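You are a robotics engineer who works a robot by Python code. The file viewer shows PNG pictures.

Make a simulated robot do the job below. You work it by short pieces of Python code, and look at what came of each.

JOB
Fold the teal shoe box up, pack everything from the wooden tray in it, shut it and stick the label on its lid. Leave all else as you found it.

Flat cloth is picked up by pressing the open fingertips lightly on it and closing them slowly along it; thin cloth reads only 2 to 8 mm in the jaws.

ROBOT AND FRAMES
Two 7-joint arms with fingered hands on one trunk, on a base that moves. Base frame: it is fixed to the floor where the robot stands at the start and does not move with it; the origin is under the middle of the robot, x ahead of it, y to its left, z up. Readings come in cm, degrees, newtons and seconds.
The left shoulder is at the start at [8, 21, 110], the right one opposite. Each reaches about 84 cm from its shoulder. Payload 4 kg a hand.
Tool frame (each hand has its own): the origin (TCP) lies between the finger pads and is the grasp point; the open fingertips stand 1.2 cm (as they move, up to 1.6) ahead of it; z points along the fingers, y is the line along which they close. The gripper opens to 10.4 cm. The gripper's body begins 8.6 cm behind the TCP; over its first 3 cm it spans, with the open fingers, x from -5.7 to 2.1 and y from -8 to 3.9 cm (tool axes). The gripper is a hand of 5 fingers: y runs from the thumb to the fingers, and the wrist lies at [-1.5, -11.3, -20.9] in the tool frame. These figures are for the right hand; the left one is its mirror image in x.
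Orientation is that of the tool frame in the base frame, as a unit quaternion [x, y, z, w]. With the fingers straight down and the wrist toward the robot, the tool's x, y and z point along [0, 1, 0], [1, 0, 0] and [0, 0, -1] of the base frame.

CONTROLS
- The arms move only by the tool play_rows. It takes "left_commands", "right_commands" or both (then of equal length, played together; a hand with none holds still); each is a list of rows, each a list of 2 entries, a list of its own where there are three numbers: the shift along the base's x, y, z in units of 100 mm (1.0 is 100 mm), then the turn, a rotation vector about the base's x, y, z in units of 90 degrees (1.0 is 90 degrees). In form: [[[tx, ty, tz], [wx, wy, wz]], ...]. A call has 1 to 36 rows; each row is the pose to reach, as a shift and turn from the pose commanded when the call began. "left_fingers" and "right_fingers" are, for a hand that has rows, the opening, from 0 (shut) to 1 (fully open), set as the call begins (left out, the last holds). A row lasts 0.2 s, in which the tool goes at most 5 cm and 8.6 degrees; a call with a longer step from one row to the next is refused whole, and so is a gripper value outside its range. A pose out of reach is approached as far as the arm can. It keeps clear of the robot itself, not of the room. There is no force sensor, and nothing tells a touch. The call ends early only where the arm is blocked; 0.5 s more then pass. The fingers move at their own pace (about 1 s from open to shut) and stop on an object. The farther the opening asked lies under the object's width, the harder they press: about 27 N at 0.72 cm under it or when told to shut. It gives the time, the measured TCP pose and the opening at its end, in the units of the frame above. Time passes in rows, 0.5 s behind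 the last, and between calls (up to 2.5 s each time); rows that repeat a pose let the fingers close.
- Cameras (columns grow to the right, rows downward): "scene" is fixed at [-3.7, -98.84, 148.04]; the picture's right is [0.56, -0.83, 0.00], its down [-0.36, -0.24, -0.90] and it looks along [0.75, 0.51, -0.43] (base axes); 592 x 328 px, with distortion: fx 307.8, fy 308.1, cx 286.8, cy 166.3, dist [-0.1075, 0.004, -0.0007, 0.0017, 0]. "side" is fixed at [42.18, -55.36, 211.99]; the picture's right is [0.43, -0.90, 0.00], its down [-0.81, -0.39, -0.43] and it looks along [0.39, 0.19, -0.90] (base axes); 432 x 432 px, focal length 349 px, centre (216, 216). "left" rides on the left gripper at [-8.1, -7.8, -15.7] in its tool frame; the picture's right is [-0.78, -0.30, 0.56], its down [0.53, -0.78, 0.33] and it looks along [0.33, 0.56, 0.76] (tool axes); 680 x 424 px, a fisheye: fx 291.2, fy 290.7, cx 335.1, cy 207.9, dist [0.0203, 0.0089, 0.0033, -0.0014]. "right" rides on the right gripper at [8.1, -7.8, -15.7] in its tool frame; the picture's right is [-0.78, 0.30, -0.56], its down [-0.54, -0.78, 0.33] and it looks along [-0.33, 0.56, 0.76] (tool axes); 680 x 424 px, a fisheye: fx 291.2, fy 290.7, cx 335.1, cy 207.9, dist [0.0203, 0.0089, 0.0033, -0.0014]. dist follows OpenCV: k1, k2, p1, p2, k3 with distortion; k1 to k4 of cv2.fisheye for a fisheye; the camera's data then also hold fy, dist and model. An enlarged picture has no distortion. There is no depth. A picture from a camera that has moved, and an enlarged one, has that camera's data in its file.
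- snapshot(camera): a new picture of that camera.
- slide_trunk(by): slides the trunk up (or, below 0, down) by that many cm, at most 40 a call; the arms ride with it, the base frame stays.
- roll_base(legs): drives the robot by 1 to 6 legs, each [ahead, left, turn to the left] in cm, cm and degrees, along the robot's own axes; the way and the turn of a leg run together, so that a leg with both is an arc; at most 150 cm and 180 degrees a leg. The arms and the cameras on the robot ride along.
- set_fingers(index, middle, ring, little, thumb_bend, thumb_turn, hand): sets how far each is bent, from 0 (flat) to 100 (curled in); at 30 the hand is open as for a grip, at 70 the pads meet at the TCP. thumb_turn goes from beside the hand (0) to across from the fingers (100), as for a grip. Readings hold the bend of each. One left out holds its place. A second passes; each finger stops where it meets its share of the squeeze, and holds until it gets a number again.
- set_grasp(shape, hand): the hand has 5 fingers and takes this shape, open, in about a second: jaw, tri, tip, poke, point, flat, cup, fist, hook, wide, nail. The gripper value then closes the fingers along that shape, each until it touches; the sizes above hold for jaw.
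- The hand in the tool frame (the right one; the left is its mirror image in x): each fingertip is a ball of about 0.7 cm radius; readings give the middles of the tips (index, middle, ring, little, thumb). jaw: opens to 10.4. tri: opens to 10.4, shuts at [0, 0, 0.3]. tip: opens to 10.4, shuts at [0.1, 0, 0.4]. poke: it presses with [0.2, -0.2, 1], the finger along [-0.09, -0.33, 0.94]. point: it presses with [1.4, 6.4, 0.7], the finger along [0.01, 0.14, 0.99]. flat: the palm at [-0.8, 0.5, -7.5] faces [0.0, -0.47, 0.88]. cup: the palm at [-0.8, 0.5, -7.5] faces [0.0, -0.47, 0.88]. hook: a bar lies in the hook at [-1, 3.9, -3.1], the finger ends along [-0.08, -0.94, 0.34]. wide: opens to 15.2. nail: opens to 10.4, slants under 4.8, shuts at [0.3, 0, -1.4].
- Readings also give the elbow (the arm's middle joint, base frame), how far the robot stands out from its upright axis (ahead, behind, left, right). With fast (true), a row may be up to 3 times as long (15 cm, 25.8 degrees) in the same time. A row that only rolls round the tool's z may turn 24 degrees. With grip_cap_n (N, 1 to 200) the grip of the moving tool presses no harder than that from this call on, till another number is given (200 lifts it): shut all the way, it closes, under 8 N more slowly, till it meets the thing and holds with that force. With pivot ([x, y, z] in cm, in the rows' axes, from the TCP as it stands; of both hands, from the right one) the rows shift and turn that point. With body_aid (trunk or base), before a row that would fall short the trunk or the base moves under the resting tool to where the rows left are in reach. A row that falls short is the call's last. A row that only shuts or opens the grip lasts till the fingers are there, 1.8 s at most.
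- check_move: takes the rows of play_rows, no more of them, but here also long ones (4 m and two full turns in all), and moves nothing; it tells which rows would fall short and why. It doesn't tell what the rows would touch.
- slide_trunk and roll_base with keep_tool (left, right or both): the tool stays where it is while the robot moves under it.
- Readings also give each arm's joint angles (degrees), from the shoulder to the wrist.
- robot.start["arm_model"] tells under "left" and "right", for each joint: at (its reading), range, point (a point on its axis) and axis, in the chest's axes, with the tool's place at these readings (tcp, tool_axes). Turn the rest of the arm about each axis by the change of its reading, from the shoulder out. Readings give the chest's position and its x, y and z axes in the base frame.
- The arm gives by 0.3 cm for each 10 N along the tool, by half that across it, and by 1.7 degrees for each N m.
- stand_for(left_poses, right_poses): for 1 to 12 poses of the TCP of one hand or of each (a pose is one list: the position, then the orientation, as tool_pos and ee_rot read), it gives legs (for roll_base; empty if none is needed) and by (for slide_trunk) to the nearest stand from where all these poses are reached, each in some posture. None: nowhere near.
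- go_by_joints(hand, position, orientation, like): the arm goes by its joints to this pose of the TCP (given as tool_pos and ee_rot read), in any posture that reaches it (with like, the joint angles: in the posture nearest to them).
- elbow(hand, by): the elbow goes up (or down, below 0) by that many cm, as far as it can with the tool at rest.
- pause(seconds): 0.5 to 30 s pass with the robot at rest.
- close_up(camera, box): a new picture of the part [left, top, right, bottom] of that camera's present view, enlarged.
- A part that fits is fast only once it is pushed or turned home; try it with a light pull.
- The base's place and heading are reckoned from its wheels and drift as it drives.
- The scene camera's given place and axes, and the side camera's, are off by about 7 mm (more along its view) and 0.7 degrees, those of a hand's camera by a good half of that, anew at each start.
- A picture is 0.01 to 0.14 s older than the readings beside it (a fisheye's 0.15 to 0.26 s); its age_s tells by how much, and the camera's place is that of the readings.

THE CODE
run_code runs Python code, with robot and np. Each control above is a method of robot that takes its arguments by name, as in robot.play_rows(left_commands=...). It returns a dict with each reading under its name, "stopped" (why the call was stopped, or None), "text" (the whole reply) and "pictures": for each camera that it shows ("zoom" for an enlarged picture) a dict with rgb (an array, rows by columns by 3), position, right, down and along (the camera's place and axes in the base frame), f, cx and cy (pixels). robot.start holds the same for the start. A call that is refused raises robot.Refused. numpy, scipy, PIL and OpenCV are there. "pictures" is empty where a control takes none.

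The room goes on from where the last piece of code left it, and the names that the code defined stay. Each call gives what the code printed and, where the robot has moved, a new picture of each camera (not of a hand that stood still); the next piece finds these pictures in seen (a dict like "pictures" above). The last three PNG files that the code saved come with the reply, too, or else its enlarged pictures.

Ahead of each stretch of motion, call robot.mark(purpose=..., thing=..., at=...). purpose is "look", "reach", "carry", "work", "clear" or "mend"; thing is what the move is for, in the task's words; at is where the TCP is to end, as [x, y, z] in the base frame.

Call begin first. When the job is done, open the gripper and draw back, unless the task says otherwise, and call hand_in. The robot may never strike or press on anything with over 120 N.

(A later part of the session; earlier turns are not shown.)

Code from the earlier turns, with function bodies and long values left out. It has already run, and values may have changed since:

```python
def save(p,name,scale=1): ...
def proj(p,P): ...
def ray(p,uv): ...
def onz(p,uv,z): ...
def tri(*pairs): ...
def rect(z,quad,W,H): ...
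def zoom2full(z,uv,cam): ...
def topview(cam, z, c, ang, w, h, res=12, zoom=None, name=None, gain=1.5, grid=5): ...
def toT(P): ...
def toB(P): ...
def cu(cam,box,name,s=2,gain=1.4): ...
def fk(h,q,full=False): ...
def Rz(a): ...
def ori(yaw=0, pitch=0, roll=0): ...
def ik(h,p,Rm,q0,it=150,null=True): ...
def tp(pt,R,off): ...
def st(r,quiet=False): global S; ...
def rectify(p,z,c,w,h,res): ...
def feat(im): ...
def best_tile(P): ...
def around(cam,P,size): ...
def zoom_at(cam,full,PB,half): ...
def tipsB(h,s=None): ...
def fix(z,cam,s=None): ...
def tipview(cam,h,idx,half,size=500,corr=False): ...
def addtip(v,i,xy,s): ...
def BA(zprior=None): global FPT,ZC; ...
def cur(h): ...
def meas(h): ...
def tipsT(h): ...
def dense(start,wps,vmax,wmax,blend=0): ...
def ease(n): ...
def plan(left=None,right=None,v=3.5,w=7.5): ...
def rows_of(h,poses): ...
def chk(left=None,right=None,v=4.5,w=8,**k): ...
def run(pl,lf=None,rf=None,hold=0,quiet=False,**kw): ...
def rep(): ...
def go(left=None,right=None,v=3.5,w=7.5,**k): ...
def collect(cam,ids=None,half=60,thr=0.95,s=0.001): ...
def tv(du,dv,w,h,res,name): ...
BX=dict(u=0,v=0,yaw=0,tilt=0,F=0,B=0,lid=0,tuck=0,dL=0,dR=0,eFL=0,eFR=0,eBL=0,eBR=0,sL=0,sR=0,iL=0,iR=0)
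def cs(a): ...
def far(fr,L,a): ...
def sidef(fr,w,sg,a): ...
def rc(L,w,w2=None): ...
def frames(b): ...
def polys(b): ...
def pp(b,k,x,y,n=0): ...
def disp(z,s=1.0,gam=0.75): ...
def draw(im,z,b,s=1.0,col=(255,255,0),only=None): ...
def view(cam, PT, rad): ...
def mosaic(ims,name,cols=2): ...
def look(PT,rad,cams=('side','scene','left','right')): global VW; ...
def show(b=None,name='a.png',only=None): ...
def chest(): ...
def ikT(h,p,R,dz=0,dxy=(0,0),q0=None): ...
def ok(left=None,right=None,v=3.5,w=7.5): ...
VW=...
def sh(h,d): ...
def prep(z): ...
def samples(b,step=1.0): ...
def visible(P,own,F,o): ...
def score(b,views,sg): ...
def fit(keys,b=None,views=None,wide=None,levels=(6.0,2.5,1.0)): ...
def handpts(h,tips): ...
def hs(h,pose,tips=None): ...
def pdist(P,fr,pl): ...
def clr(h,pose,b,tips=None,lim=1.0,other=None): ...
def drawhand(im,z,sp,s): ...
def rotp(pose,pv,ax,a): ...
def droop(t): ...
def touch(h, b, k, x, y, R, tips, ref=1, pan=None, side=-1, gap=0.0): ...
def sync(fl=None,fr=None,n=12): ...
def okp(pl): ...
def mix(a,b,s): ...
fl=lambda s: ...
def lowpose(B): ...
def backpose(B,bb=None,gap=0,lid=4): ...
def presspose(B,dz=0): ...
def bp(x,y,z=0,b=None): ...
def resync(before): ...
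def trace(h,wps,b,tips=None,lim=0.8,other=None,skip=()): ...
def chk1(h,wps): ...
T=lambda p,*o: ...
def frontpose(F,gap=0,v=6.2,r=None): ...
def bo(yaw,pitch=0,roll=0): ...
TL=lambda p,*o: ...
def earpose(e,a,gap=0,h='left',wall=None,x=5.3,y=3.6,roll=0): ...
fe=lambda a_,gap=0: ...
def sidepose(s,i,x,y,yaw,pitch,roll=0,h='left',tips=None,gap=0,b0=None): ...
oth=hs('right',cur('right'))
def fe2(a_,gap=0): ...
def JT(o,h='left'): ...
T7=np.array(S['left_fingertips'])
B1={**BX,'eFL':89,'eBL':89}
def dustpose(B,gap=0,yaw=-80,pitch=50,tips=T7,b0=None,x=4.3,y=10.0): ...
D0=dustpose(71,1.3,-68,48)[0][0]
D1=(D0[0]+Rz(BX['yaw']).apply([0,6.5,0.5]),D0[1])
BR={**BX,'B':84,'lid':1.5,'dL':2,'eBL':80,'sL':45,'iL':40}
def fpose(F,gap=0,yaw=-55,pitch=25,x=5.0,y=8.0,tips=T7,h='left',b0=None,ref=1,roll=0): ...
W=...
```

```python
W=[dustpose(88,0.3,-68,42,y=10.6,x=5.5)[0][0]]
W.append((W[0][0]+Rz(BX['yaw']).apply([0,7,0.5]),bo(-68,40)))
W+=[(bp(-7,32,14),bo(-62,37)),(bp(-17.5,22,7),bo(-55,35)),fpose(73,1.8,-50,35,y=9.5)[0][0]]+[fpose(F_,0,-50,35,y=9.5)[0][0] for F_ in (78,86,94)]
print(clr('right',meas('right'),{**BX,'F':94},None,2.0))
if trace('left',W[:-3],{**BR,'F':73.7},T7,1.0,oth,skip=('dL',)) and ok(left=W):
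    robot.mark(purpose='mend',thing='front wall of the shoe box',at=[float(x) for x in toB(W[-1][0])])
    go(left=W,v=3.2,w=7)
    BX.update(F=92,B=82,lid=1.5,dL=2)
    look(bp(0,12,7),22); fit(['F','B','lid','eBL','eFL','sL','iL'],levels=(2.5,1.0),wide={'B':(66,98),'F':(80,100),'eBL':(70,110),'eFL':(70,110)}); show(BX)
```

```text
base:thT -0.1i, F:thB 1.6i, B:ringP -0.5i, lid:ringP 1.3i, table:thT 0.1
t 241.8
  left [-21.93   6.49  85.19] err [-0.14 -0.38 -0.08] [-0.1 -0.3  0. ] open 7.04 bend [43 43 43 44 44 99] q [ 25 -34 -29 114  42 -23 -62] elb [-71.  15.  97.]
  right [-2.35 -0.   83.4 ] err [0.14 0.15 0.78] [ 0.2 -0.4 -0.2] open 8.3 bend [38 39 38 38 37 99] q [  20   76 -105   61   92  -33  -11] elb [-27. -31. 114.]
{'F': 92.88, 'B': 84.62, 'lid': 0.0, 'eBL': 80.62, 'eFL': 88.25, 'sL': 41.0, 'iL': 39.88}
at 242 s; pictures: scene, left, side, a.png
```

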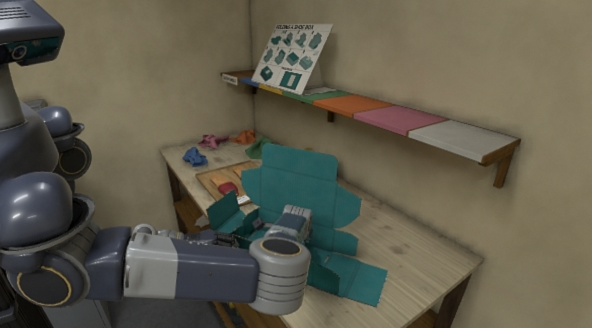

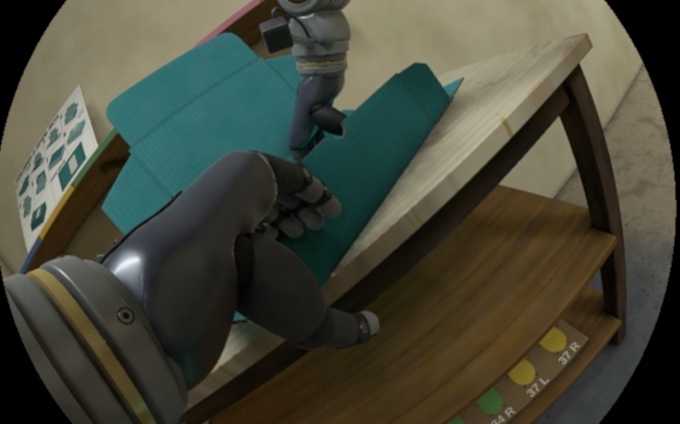

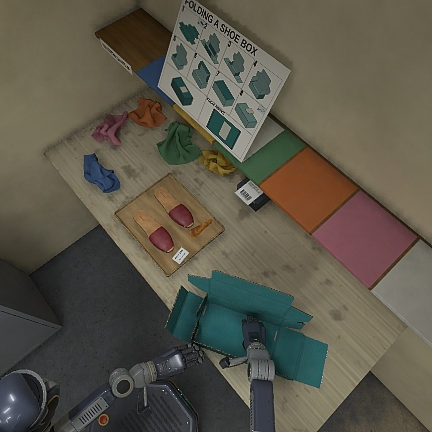

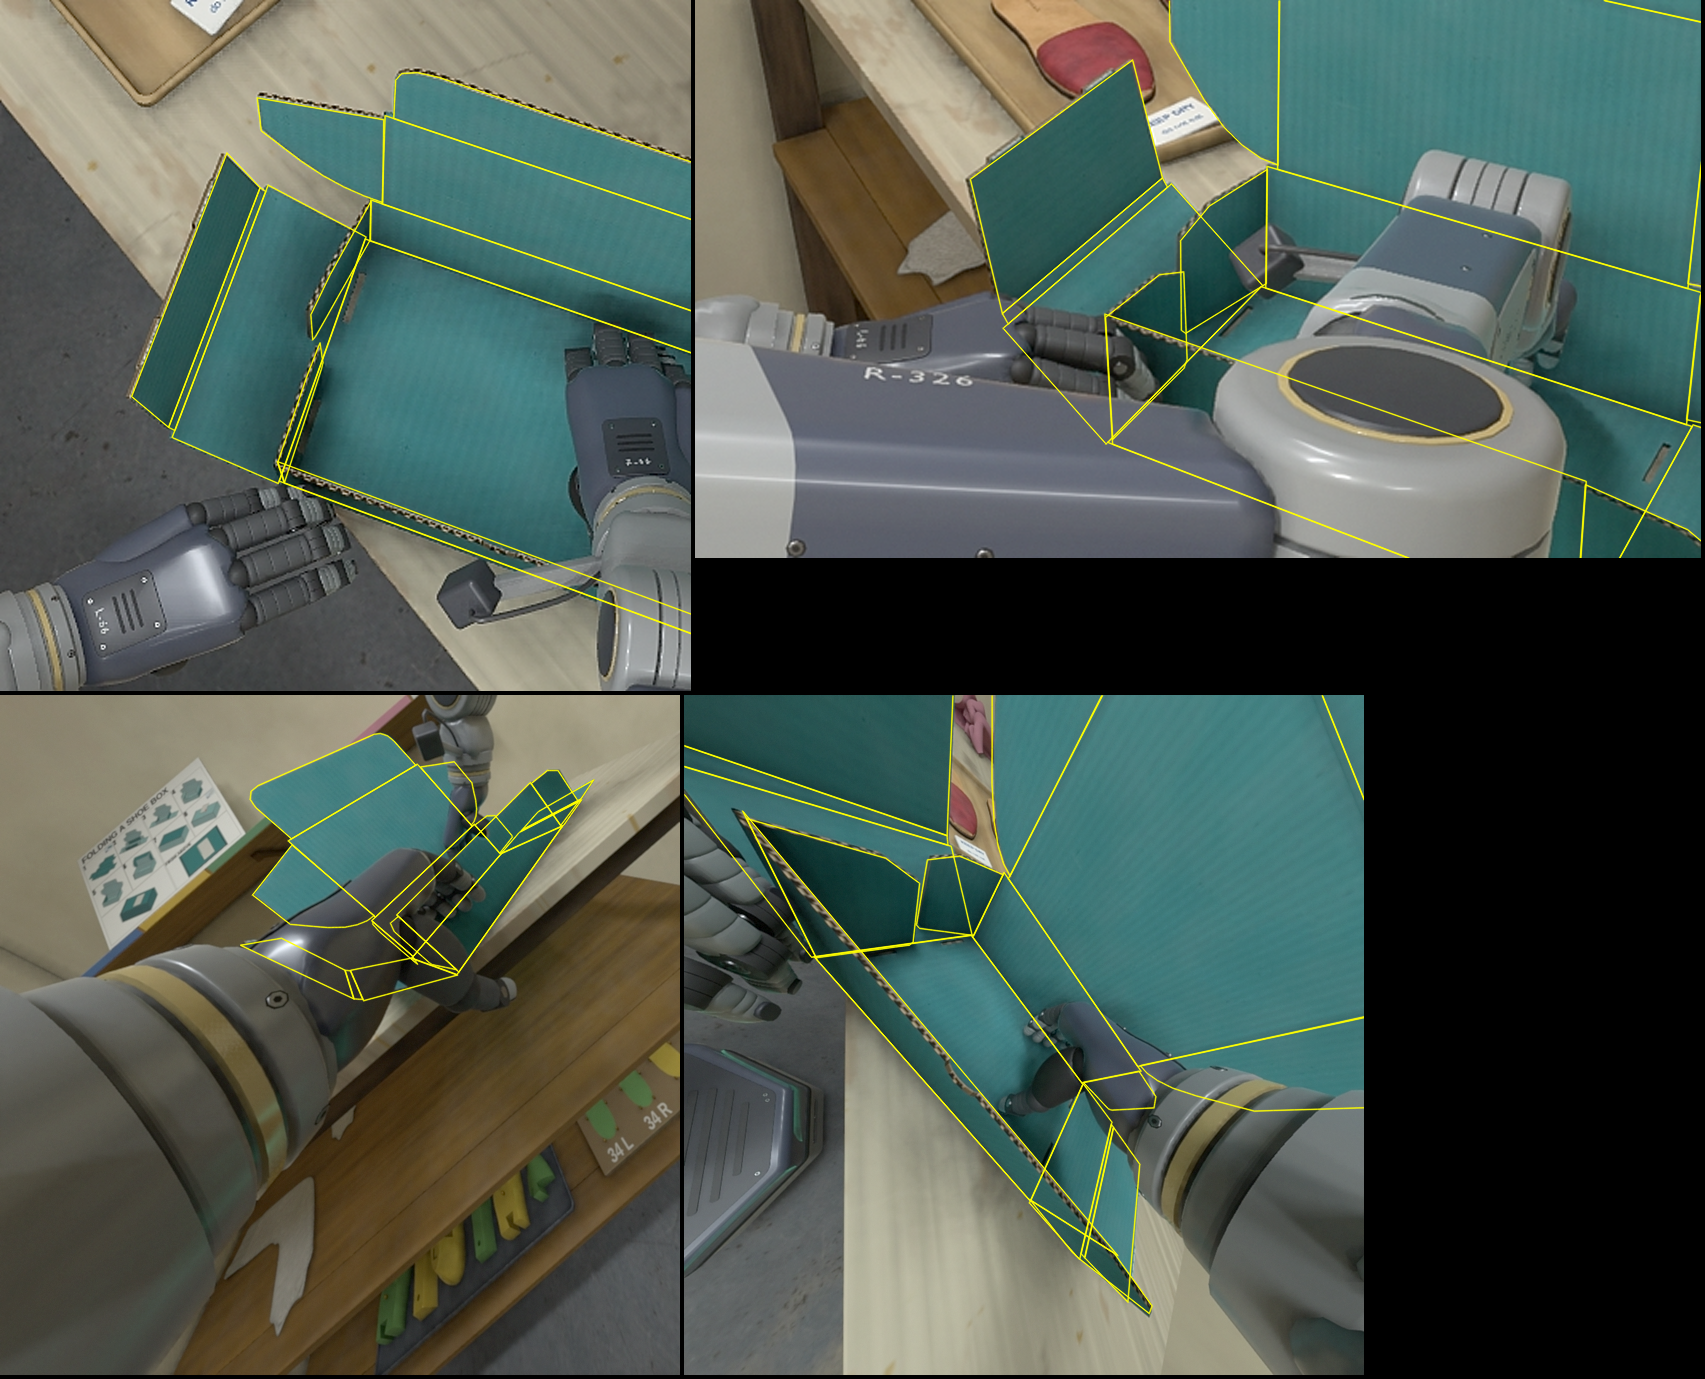

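```python
B1={**BX,'F':86,'eFL':89,'eBL':89}
A0=sidepose(41,40,6.3,-1.0,-80,18,tips=T7,b0=B1,gap=1.5)[0][0]
W0=[fpose(82,1.5,-52,35,y=11)[0][0],(bp(-17,23,9),bo(-60,30)),(bp(-11,30.5,12),bo(-72,22)),A0]
KS=[(45,40,6.3,-.9,-82,17),(60,41,6.3,-.7,-86,16),(76,44,6.3,-.5,-90,16),(87,52,6.3,-.5,-90,17),(89,66,6.2,-.5,-90,18)]
W=W0+[sidepose(*k,tips=T7,b0=B1)[0][0] for k in KS]
if trace('left',W0,{**BX,'F':86},T7,1.0,oth,skip=('F:',)) and ok(left=W,v=2.8):
    robot.mark(purpose='work',thing='left side wall of the shoe box',at=[float(x) for x in toB(W[-1][0])])
    go(left=W,v=2.8,w=7)
    BX.update(sL=92,iL=63,F=86,eFL=92,eBL=92)
    look(bp(0,11,7),20); fit(['sL','iL','F','B','eFL','eBL'],levels=(2.5,1.0),wide={'F':(70,96)}); show(BX)
```

```text
l 0 / 19 eFL:litD 0.2i
t 246.5
  left [-12.01  13.56  93.81] err [ 0.02 -0.03  0.11] [-0.1 -0.  -0.1] open 6.84 bend [43 43 43 43 44 99] q [  -6   27   22   95   44 -100  -60] elb [-43.  20.  93.]
  right [-2.34  0.02 83.39] err [0.15 0.17 0.77] [ 0.2 -0.4 -0.2] open 8.3 bend [38 39 38 38 37 99] q [  20   76 -105   62   91  -33  -11] elb [-27. -31. 115.]
{'sL': 90.75, 'iL': 62.38, 'F': 83.12, 'B': 80.5, 'eFL': 91.62, 'eBL': 91.75}
at 246 s; pictures: scene, left, side, a.png
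```

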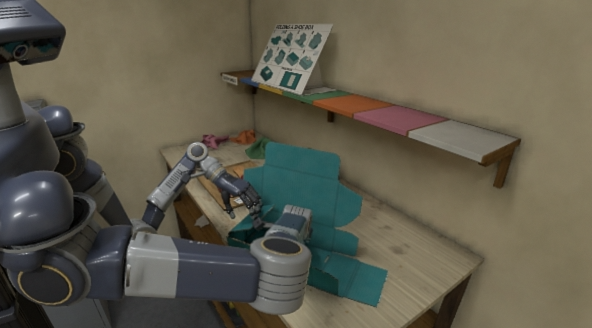

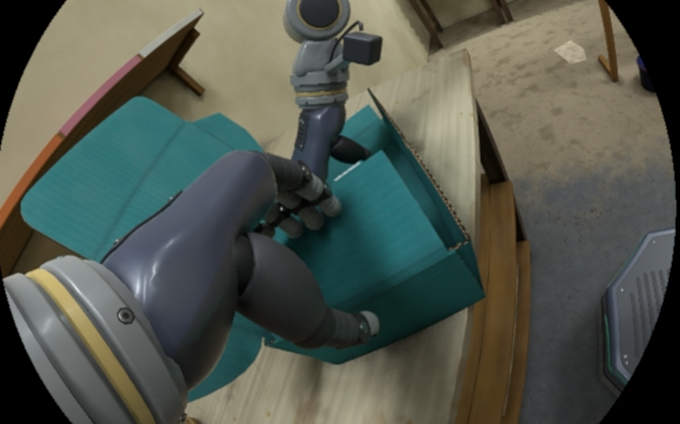

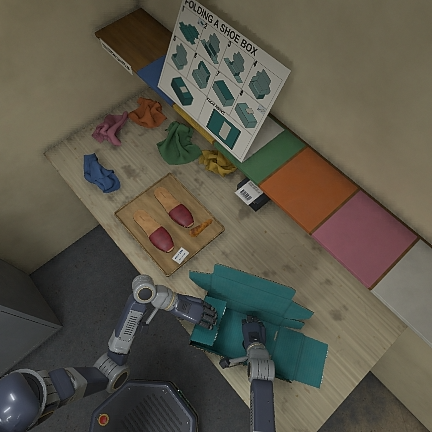

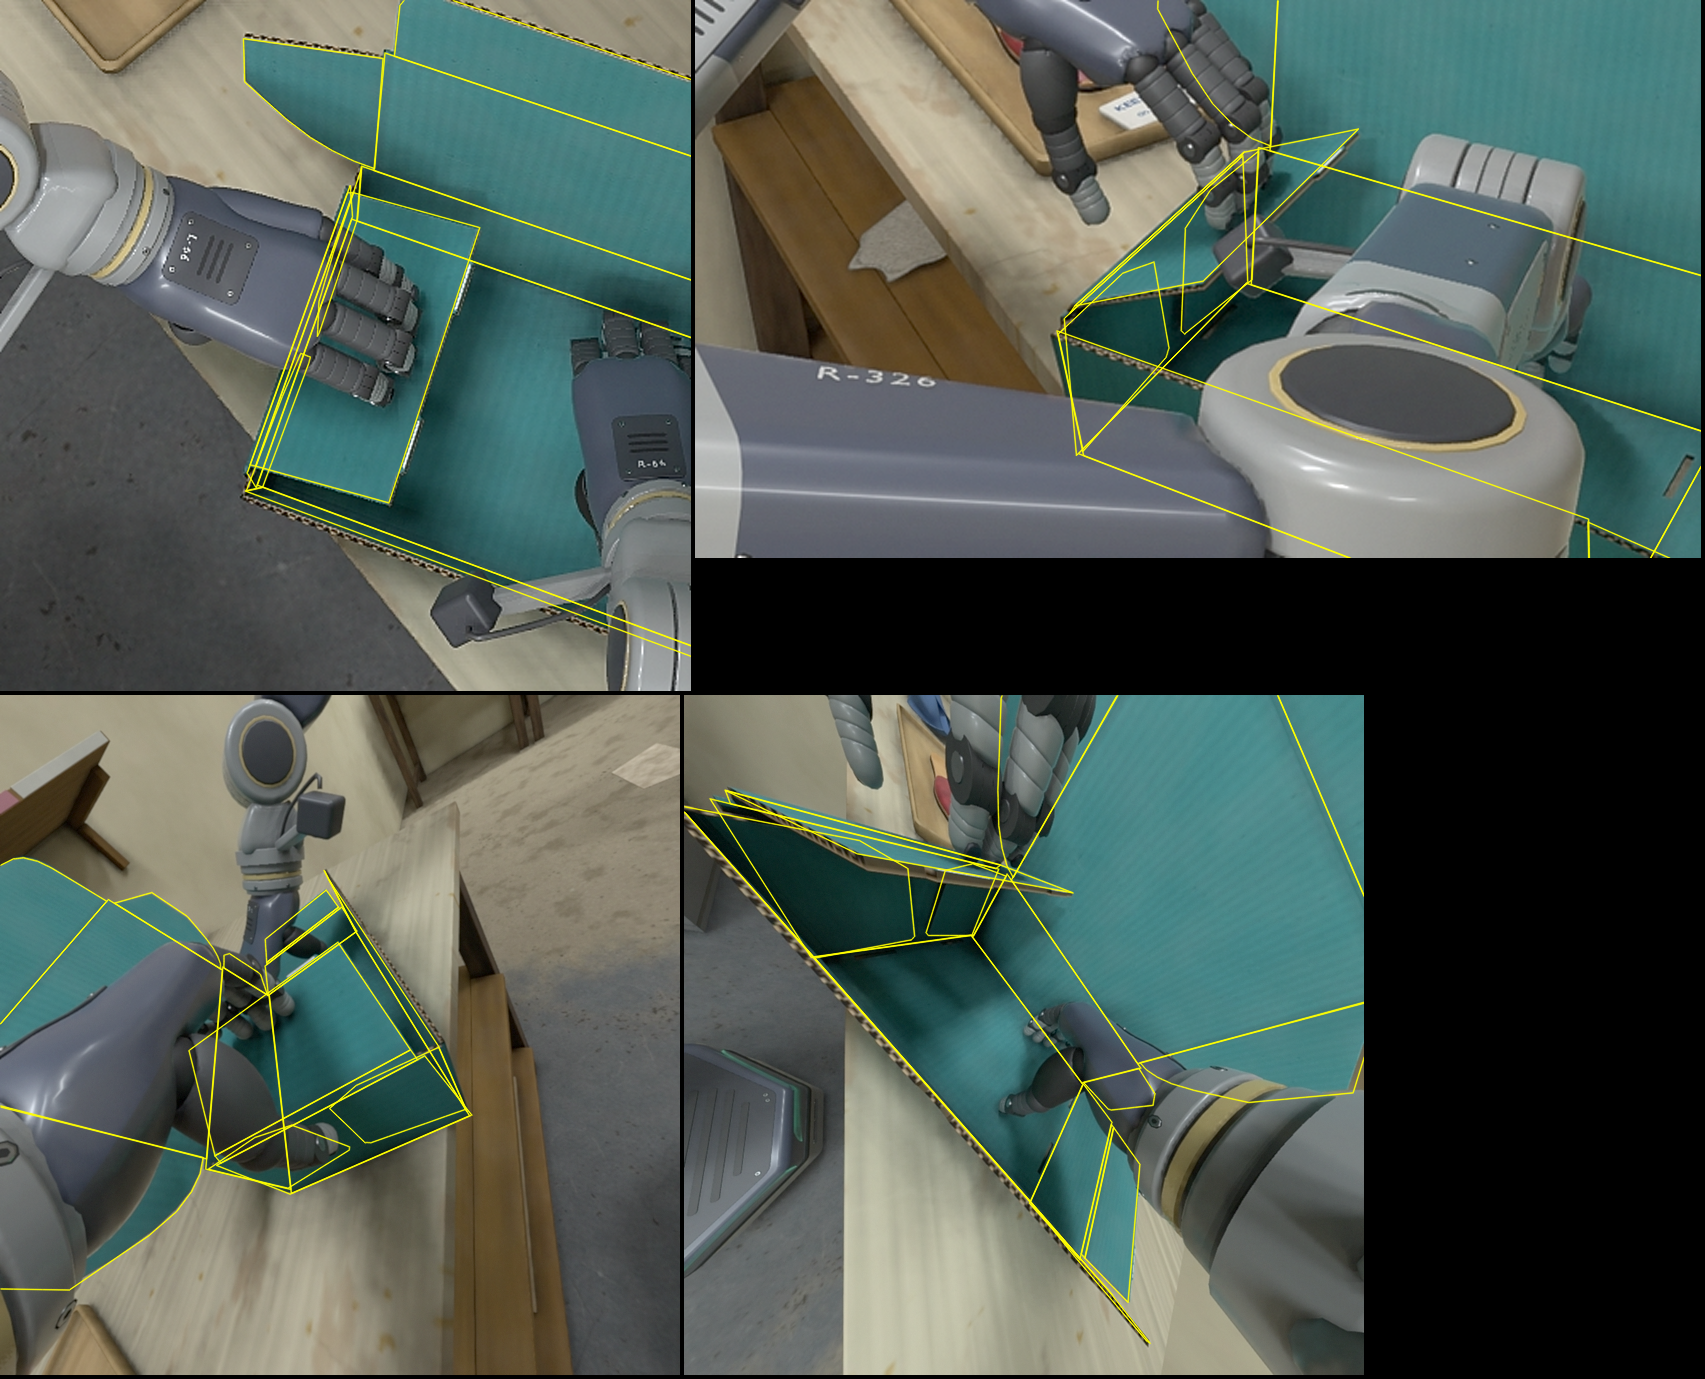

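```python
B1={**BX,'eFL':88,'eBL':88}
KS=[(87,80,6.1,-.5,-90,20),(86,95,6.1,-.5,-90,20),(86,112,6.2,-.5,-90,17)]
W=[]
for k in KS:
    (pose,nm),b=sidepose(*k,tips=T7,b0=B1); W.append(pose); print(nm,clr('left',pose,b,T7,1.2,oth))
if ok(left=W,v=1.6):
    robot.mark(purpose='work',thing='left inner wall of the shoe box',at=[float(x) for x in toB(W[-1][0])])
    go(left=W,v=1.5,w=6)
    BX['sL']=87; BX['iL']=108
    look(bp(0,11,6),17)
    best=sorted([(score({**BX,'sL':s,'iL':i},list(VW.values()),2.5),s,i) for s in range(80,100,2) for i in range(85,125,3)],reverse=True); BX.update(sL=best[0][1],iL=best[0][2])
    fit(['sL','iL','F','B'],levels=(2.5,1.0)); show(None,'b.png'); show(BX)
```

```text
midT sL:thT 0.9o, rL:thT 0.9o, iL:midT -0.0o
midT sL:thT 0.6o, rL:thD 1.0o, iL:midT 0.0o
thT eFL:thT 1.0o, sL:thT 0.2o, rL:thT 0.0o, iL:thT 0.0o
t 247.9
  left [-11.11  11.79  93.44] err [-0.04 -0.08  0.11] [-0.3 -0.1 -0.3] open 7.01 bend [43 43 43 43 44 99] q [ -8  28  20  94  42 -97 -59] elb [-42.  20.  94.]
  right [-2.34  0.01 83.39] err [0.15 0.16 0.77] [ 0.2 -0.4 -0.2] open 8.3 bend [38 39 38 38 37 99] q [  20   76 -105   62   91  -33  -11] elb [-27. -31. 115.]
{'sL': 84.0, 'iL': 85.5, 'F': 83.0, 'B': 80.75}
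at 248 s; pictures: scene, left, side, b.png, a.png
```

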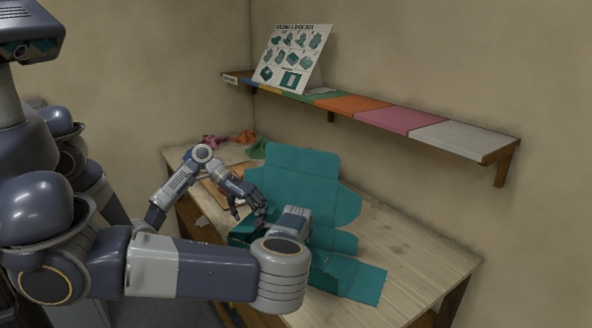

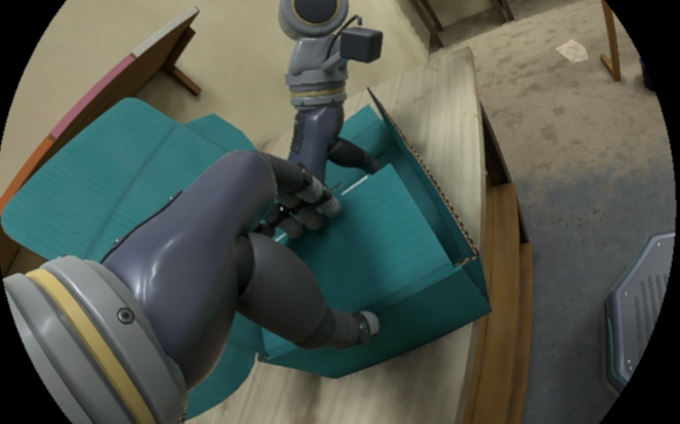

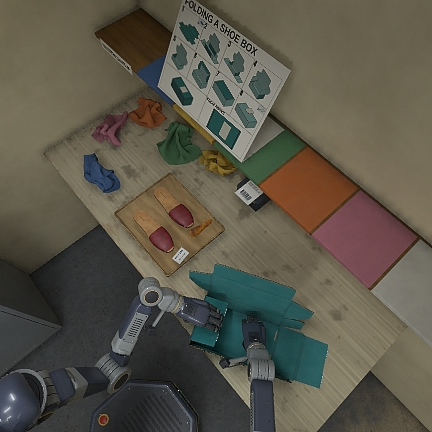

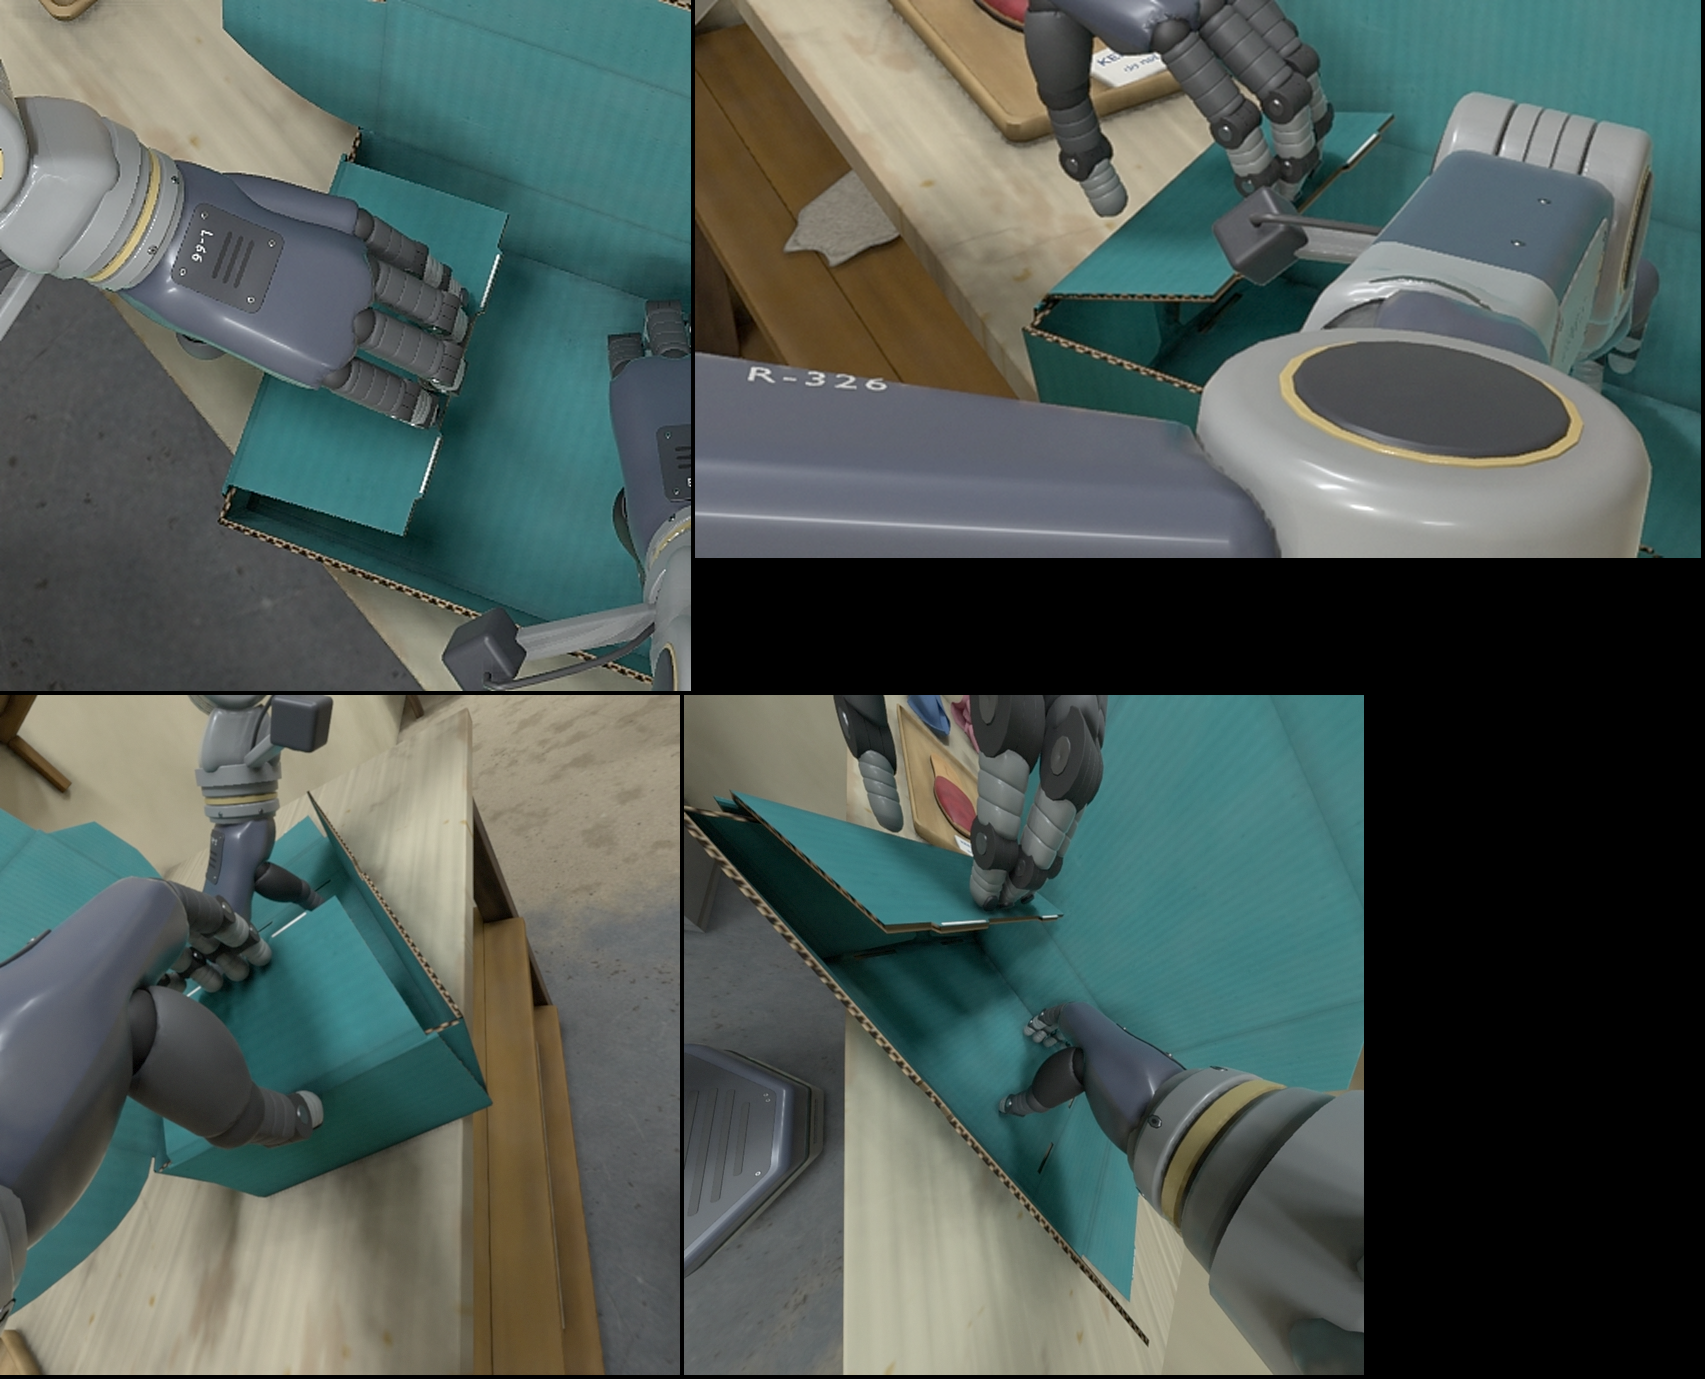

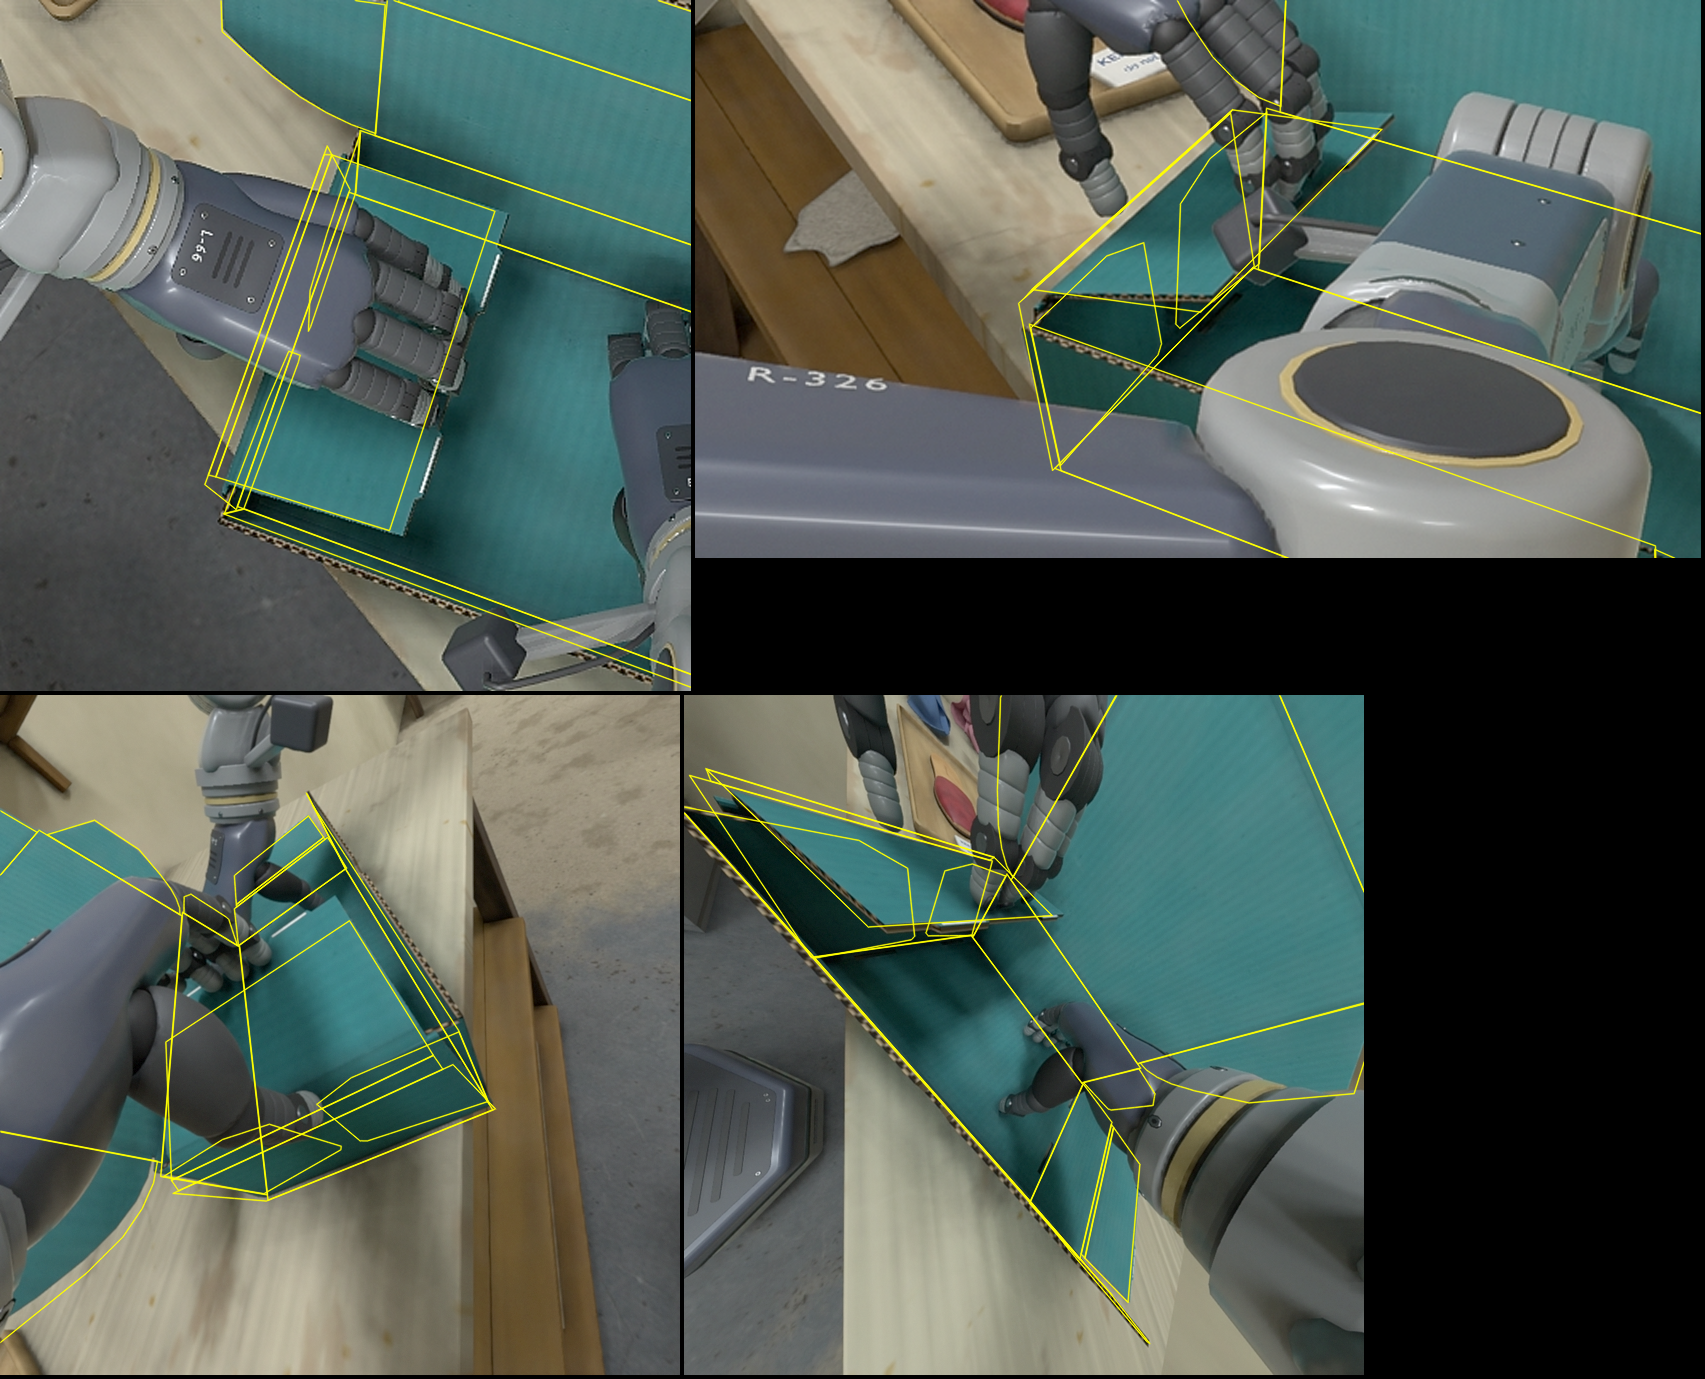

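```python
def fingerpose(s,i,x,pitch,h='left',tips=None,y=-0.5,b0=None,yaw=-90):
    k='L' if h=='left' else 'R'; sg=1 if h=='left' else -1
    b={**(b0 or BX),'s'+k:s,'i'+k:i}
    return tp(pp(b,'i'+k,x,y,-0.84),bo(sg*yaw,pitch),tips[1]),b
def inbox(P): return Rz(-BX['yaw']).apply(np.array(P)-bp(0,0,0))
print(inbox(tipsT('left')).round(1))
KS=[(88,90,6.6,20),(87,102,6.3,19),(87,116,6.3,15)]
W=[]
for k in KS:
    pose,b=fingerpose(*k,tips=T7,b0=B1); W.append(pose); print(inbox(pose[1].apply(T7[[1,4]])+pose[0]).round(1).tolist(),clr('left',pose,b,T7,1.2,oth))
if ok(left=W,v=1.6):
    robot.mark(purpose='work',thing='left inner wall of the shoe box',at=[float(x) for x in toB(W[-1][0])])
    go(left=W,v=1.5,w=6)
    BX['sL']=87; BX['iL']=108
    look(bp(0,11,6),17)
    best=sorted([(score({**BX,'sL':s,'iL':i},list(VW.values()),2.5),s,i) for s in range(76,100,2) for i in range(75,135,3)],reverse=True); BX.update(sL=best[0][1],iL=best[0][2])
    fit(['sL','iL','F','B'],levels=(2.5,1.0)); show(BX)
```

```text
[[-2.2  6.6 12.3]
 [-0.5  6.6 12.3]
 [ 1.1  6.7 12.7]
 [ 2.7  6.7 14. ]
 [-1.6 14.7  9.8]]
[[-0.5, 7.3, 10.2], [-1.6, 15.4, 7.3]] eFL:thT 0.5o, sL:thT 0.1o, rL:thD 0.5o, iL:midT 0.0o
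[[-0.5, 7.7, 8.9], [-1.6, 15.8, 6.2]] eFL:thT 0.8o, sL:thT 0.4o, rL:thD 1.1o, iL:midT 0.0o
[[-0.5, 7.8, 7.3], [-1.6, 16.1, 5.2]] eFL:thT 1.2o, sL:thT 0.8o, iL:midT 0.0o
t 249.2
  left [-11.81  12.85  88.6 ] err [-0.12 -0.11 -0.07] [-0.6 -0.2 -0.3] open 7.05 bend [42 43 43 43 44 99] q [ -7  23  20  91  42 -93 -64] elb [-45.  20.  93.]
  right [-2.34 -0.   83.39] err [0.15 0.15 0.77] [ 0.2 -0.4 -0.2] open 8.3 bend [38 39 38 38 37 99] q [  20   76 -105   62   91  -33  -11] elb [-27. -31. 115.]
{'sL': 86.62, 'iL': 112.5, 'F': 83.38, 'B': 80.75}
at 249 s; pictures: scene, left, side, a.png
```

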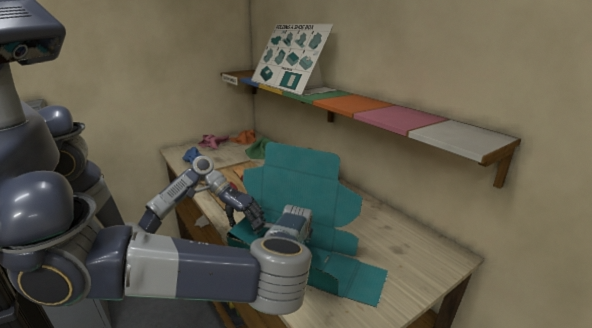

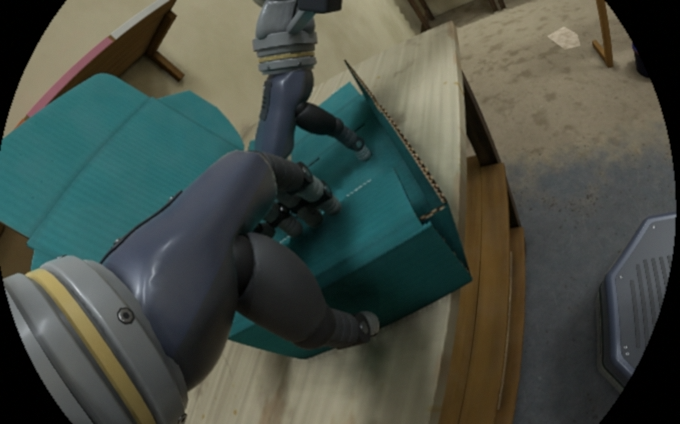

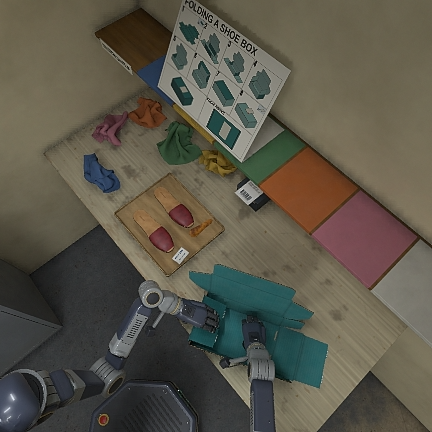

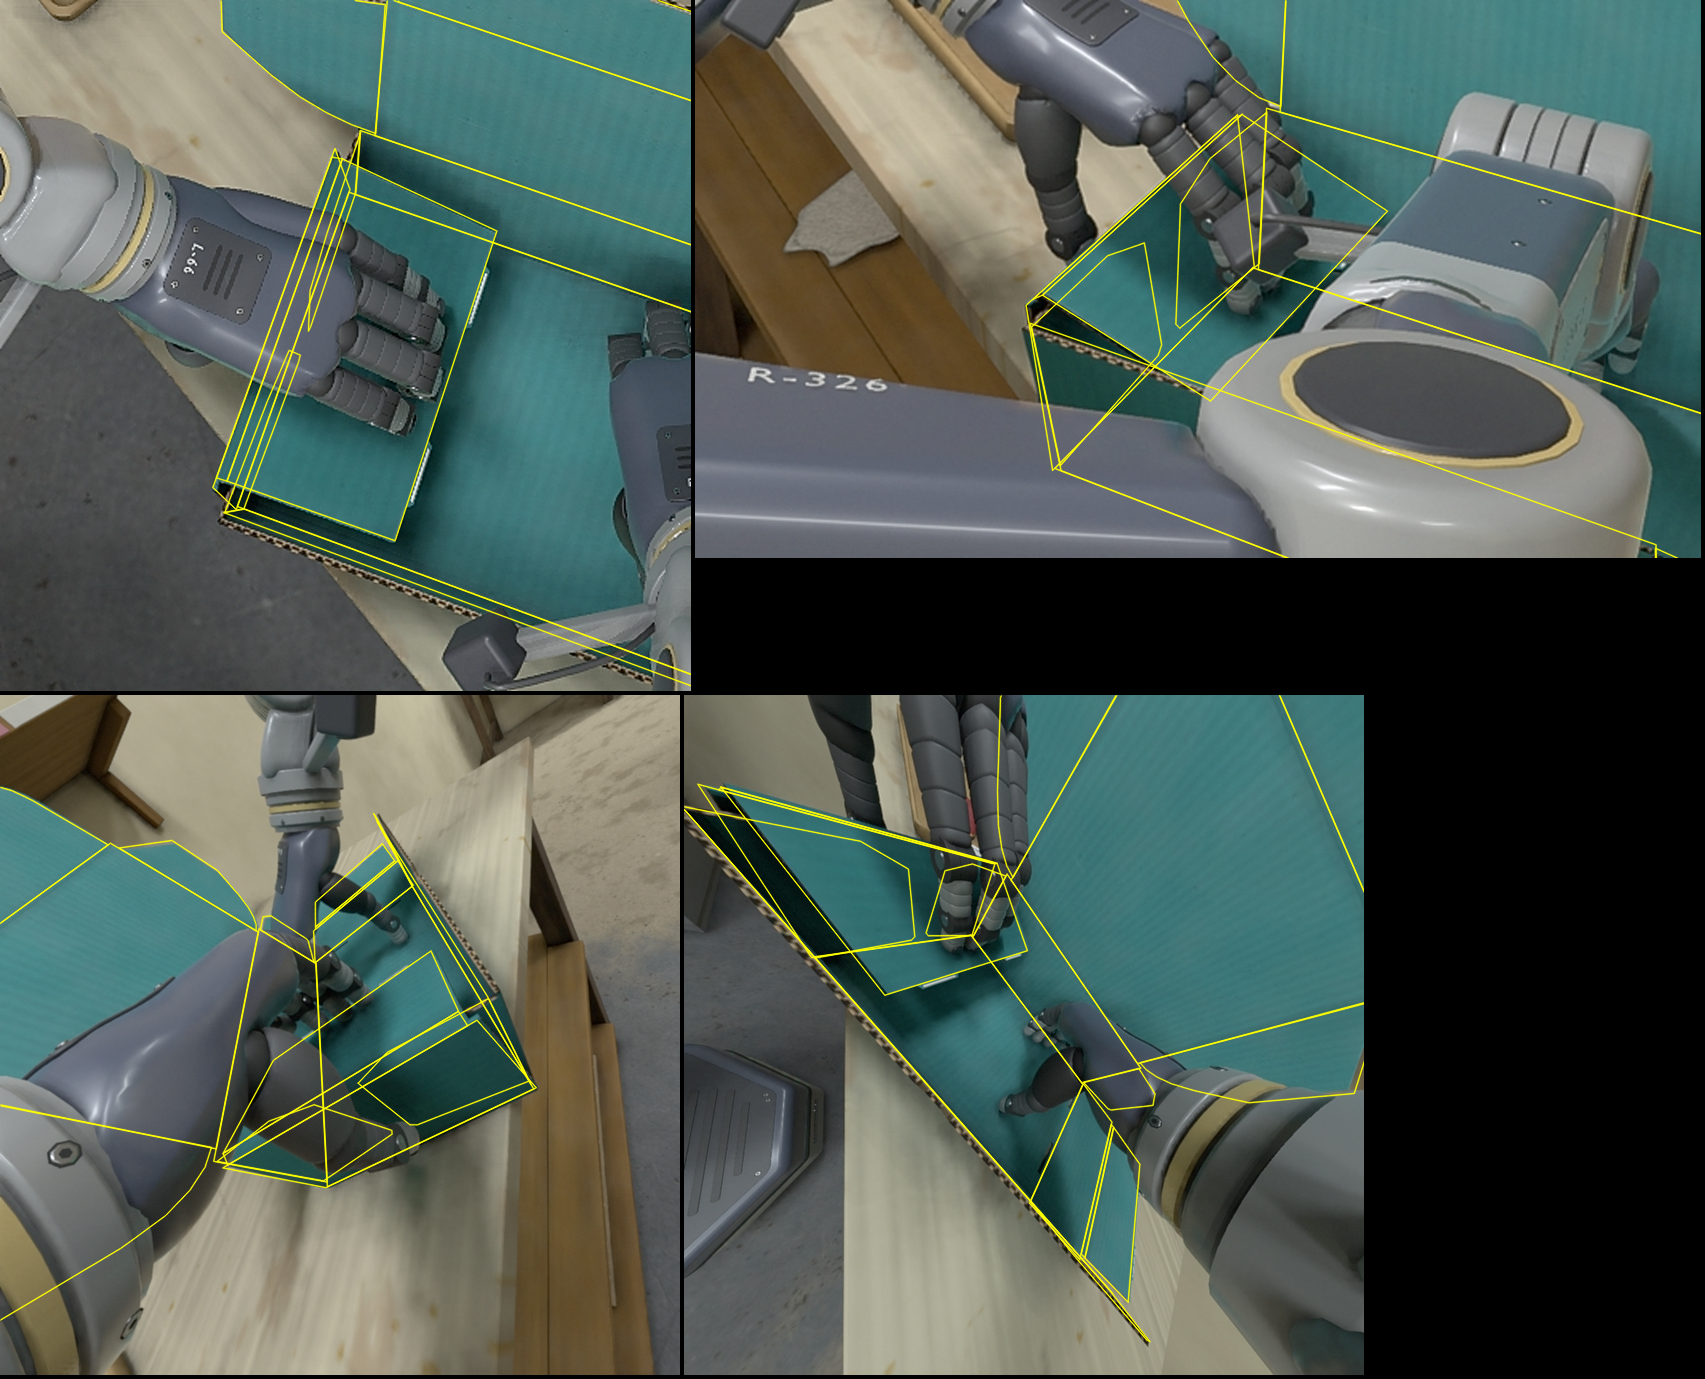

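```python
def pinchpose(v,z,pitch,h='left',u=-1.6):
    sg=1 if h=='left' else -1
    return (bp(u,sg*v,z),bo(-90*sg,pitch))
robot.mark(purpose='work',thing='left inner wall of the shoe box',at=[float(x) for x in toB(bp(-1.6,13.75,4.6))])
for o,(v_,z_,pt) in ((0.48,(12.3,5.4,7)),(0.28,(13.15,4.7,2))):
    pose=pinchpose(v_,z_,pt); t_=JT(o)
    print(inbox(pose[1].apply(t_[[1,4]])+pose[0]).round(1).tolist())
    go(left=[pose],v=1.2,w=5,lf=o)
print(inbox(tipsT('left')).round(1))
look(bp(0,11,5),15)
best=sorted([(score({**BX,'sL':s,'iL':i},list(VW.values()),2.5),s,i) for s in range(76,100,2) for i in range(120,180,3)],reverse=True); BX.update(sL=best[0][1],iL=best[0][2])
fit(['sL','iL','F','B'],levels=(2.5,1.0)); show(BX)
```

```text
[[-0.5, 9.0, 5.4], [-1.6, 15.5, 4.8]]
t 250.1
  left [-11.81  13.1   87.69] err [ 0.07 -0.13  0.27] [-0.6 -0.2 -0.2] open 6.37 bend [ 42  43  46  48  49 100] q [ -8  25  17  90  34 -95 -61] elb [-43.  21.  93.]
  right [-2.34  0.01 83.39] err [0.14 0.16 0.77] [ 0.2 -0.4 -0.2] open 8.3 bend [38 39 38 38 37 99] q [  20   76 -105   62   91  -33  -11] elb [-27. -31. 115.]
[[-0.5, 10.9, 4.4], [-1.6, 15.4, 4.4]]
t 250.8
  left [-11.99  13.37  87.35] err [ 0.31 -0.6   0.63] [-1.  -0.7 -0.4] open 5.61 bend [ 44  43  47  50  52 100] q [ -8  26  16  89  30 -97 -60] elb [-43.  20.  93.]
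  right [-2.37 -0.07 83.31] err [0.12 0.09 0.69] [ 0.2 -0.3 -0.2] open 8.33 bend [38 39 38 38 38 99] q [  20   76 -105   61   91  -33  -11] elb [-27. -31. 114.]
[[-2.4  8.3  5.2]
 [-0.6  8.3  5.2]
 [ 1.1  8.7  5.6]
 [ 2.6  8.9  6.8]
 [-1.7 15.2  4.9]]
{'sL': 88.0, 'iL': 132.38, 'F': 82.5, 'B': 81.0}
at 251 s; pictures: scene, left, side, a.png
```

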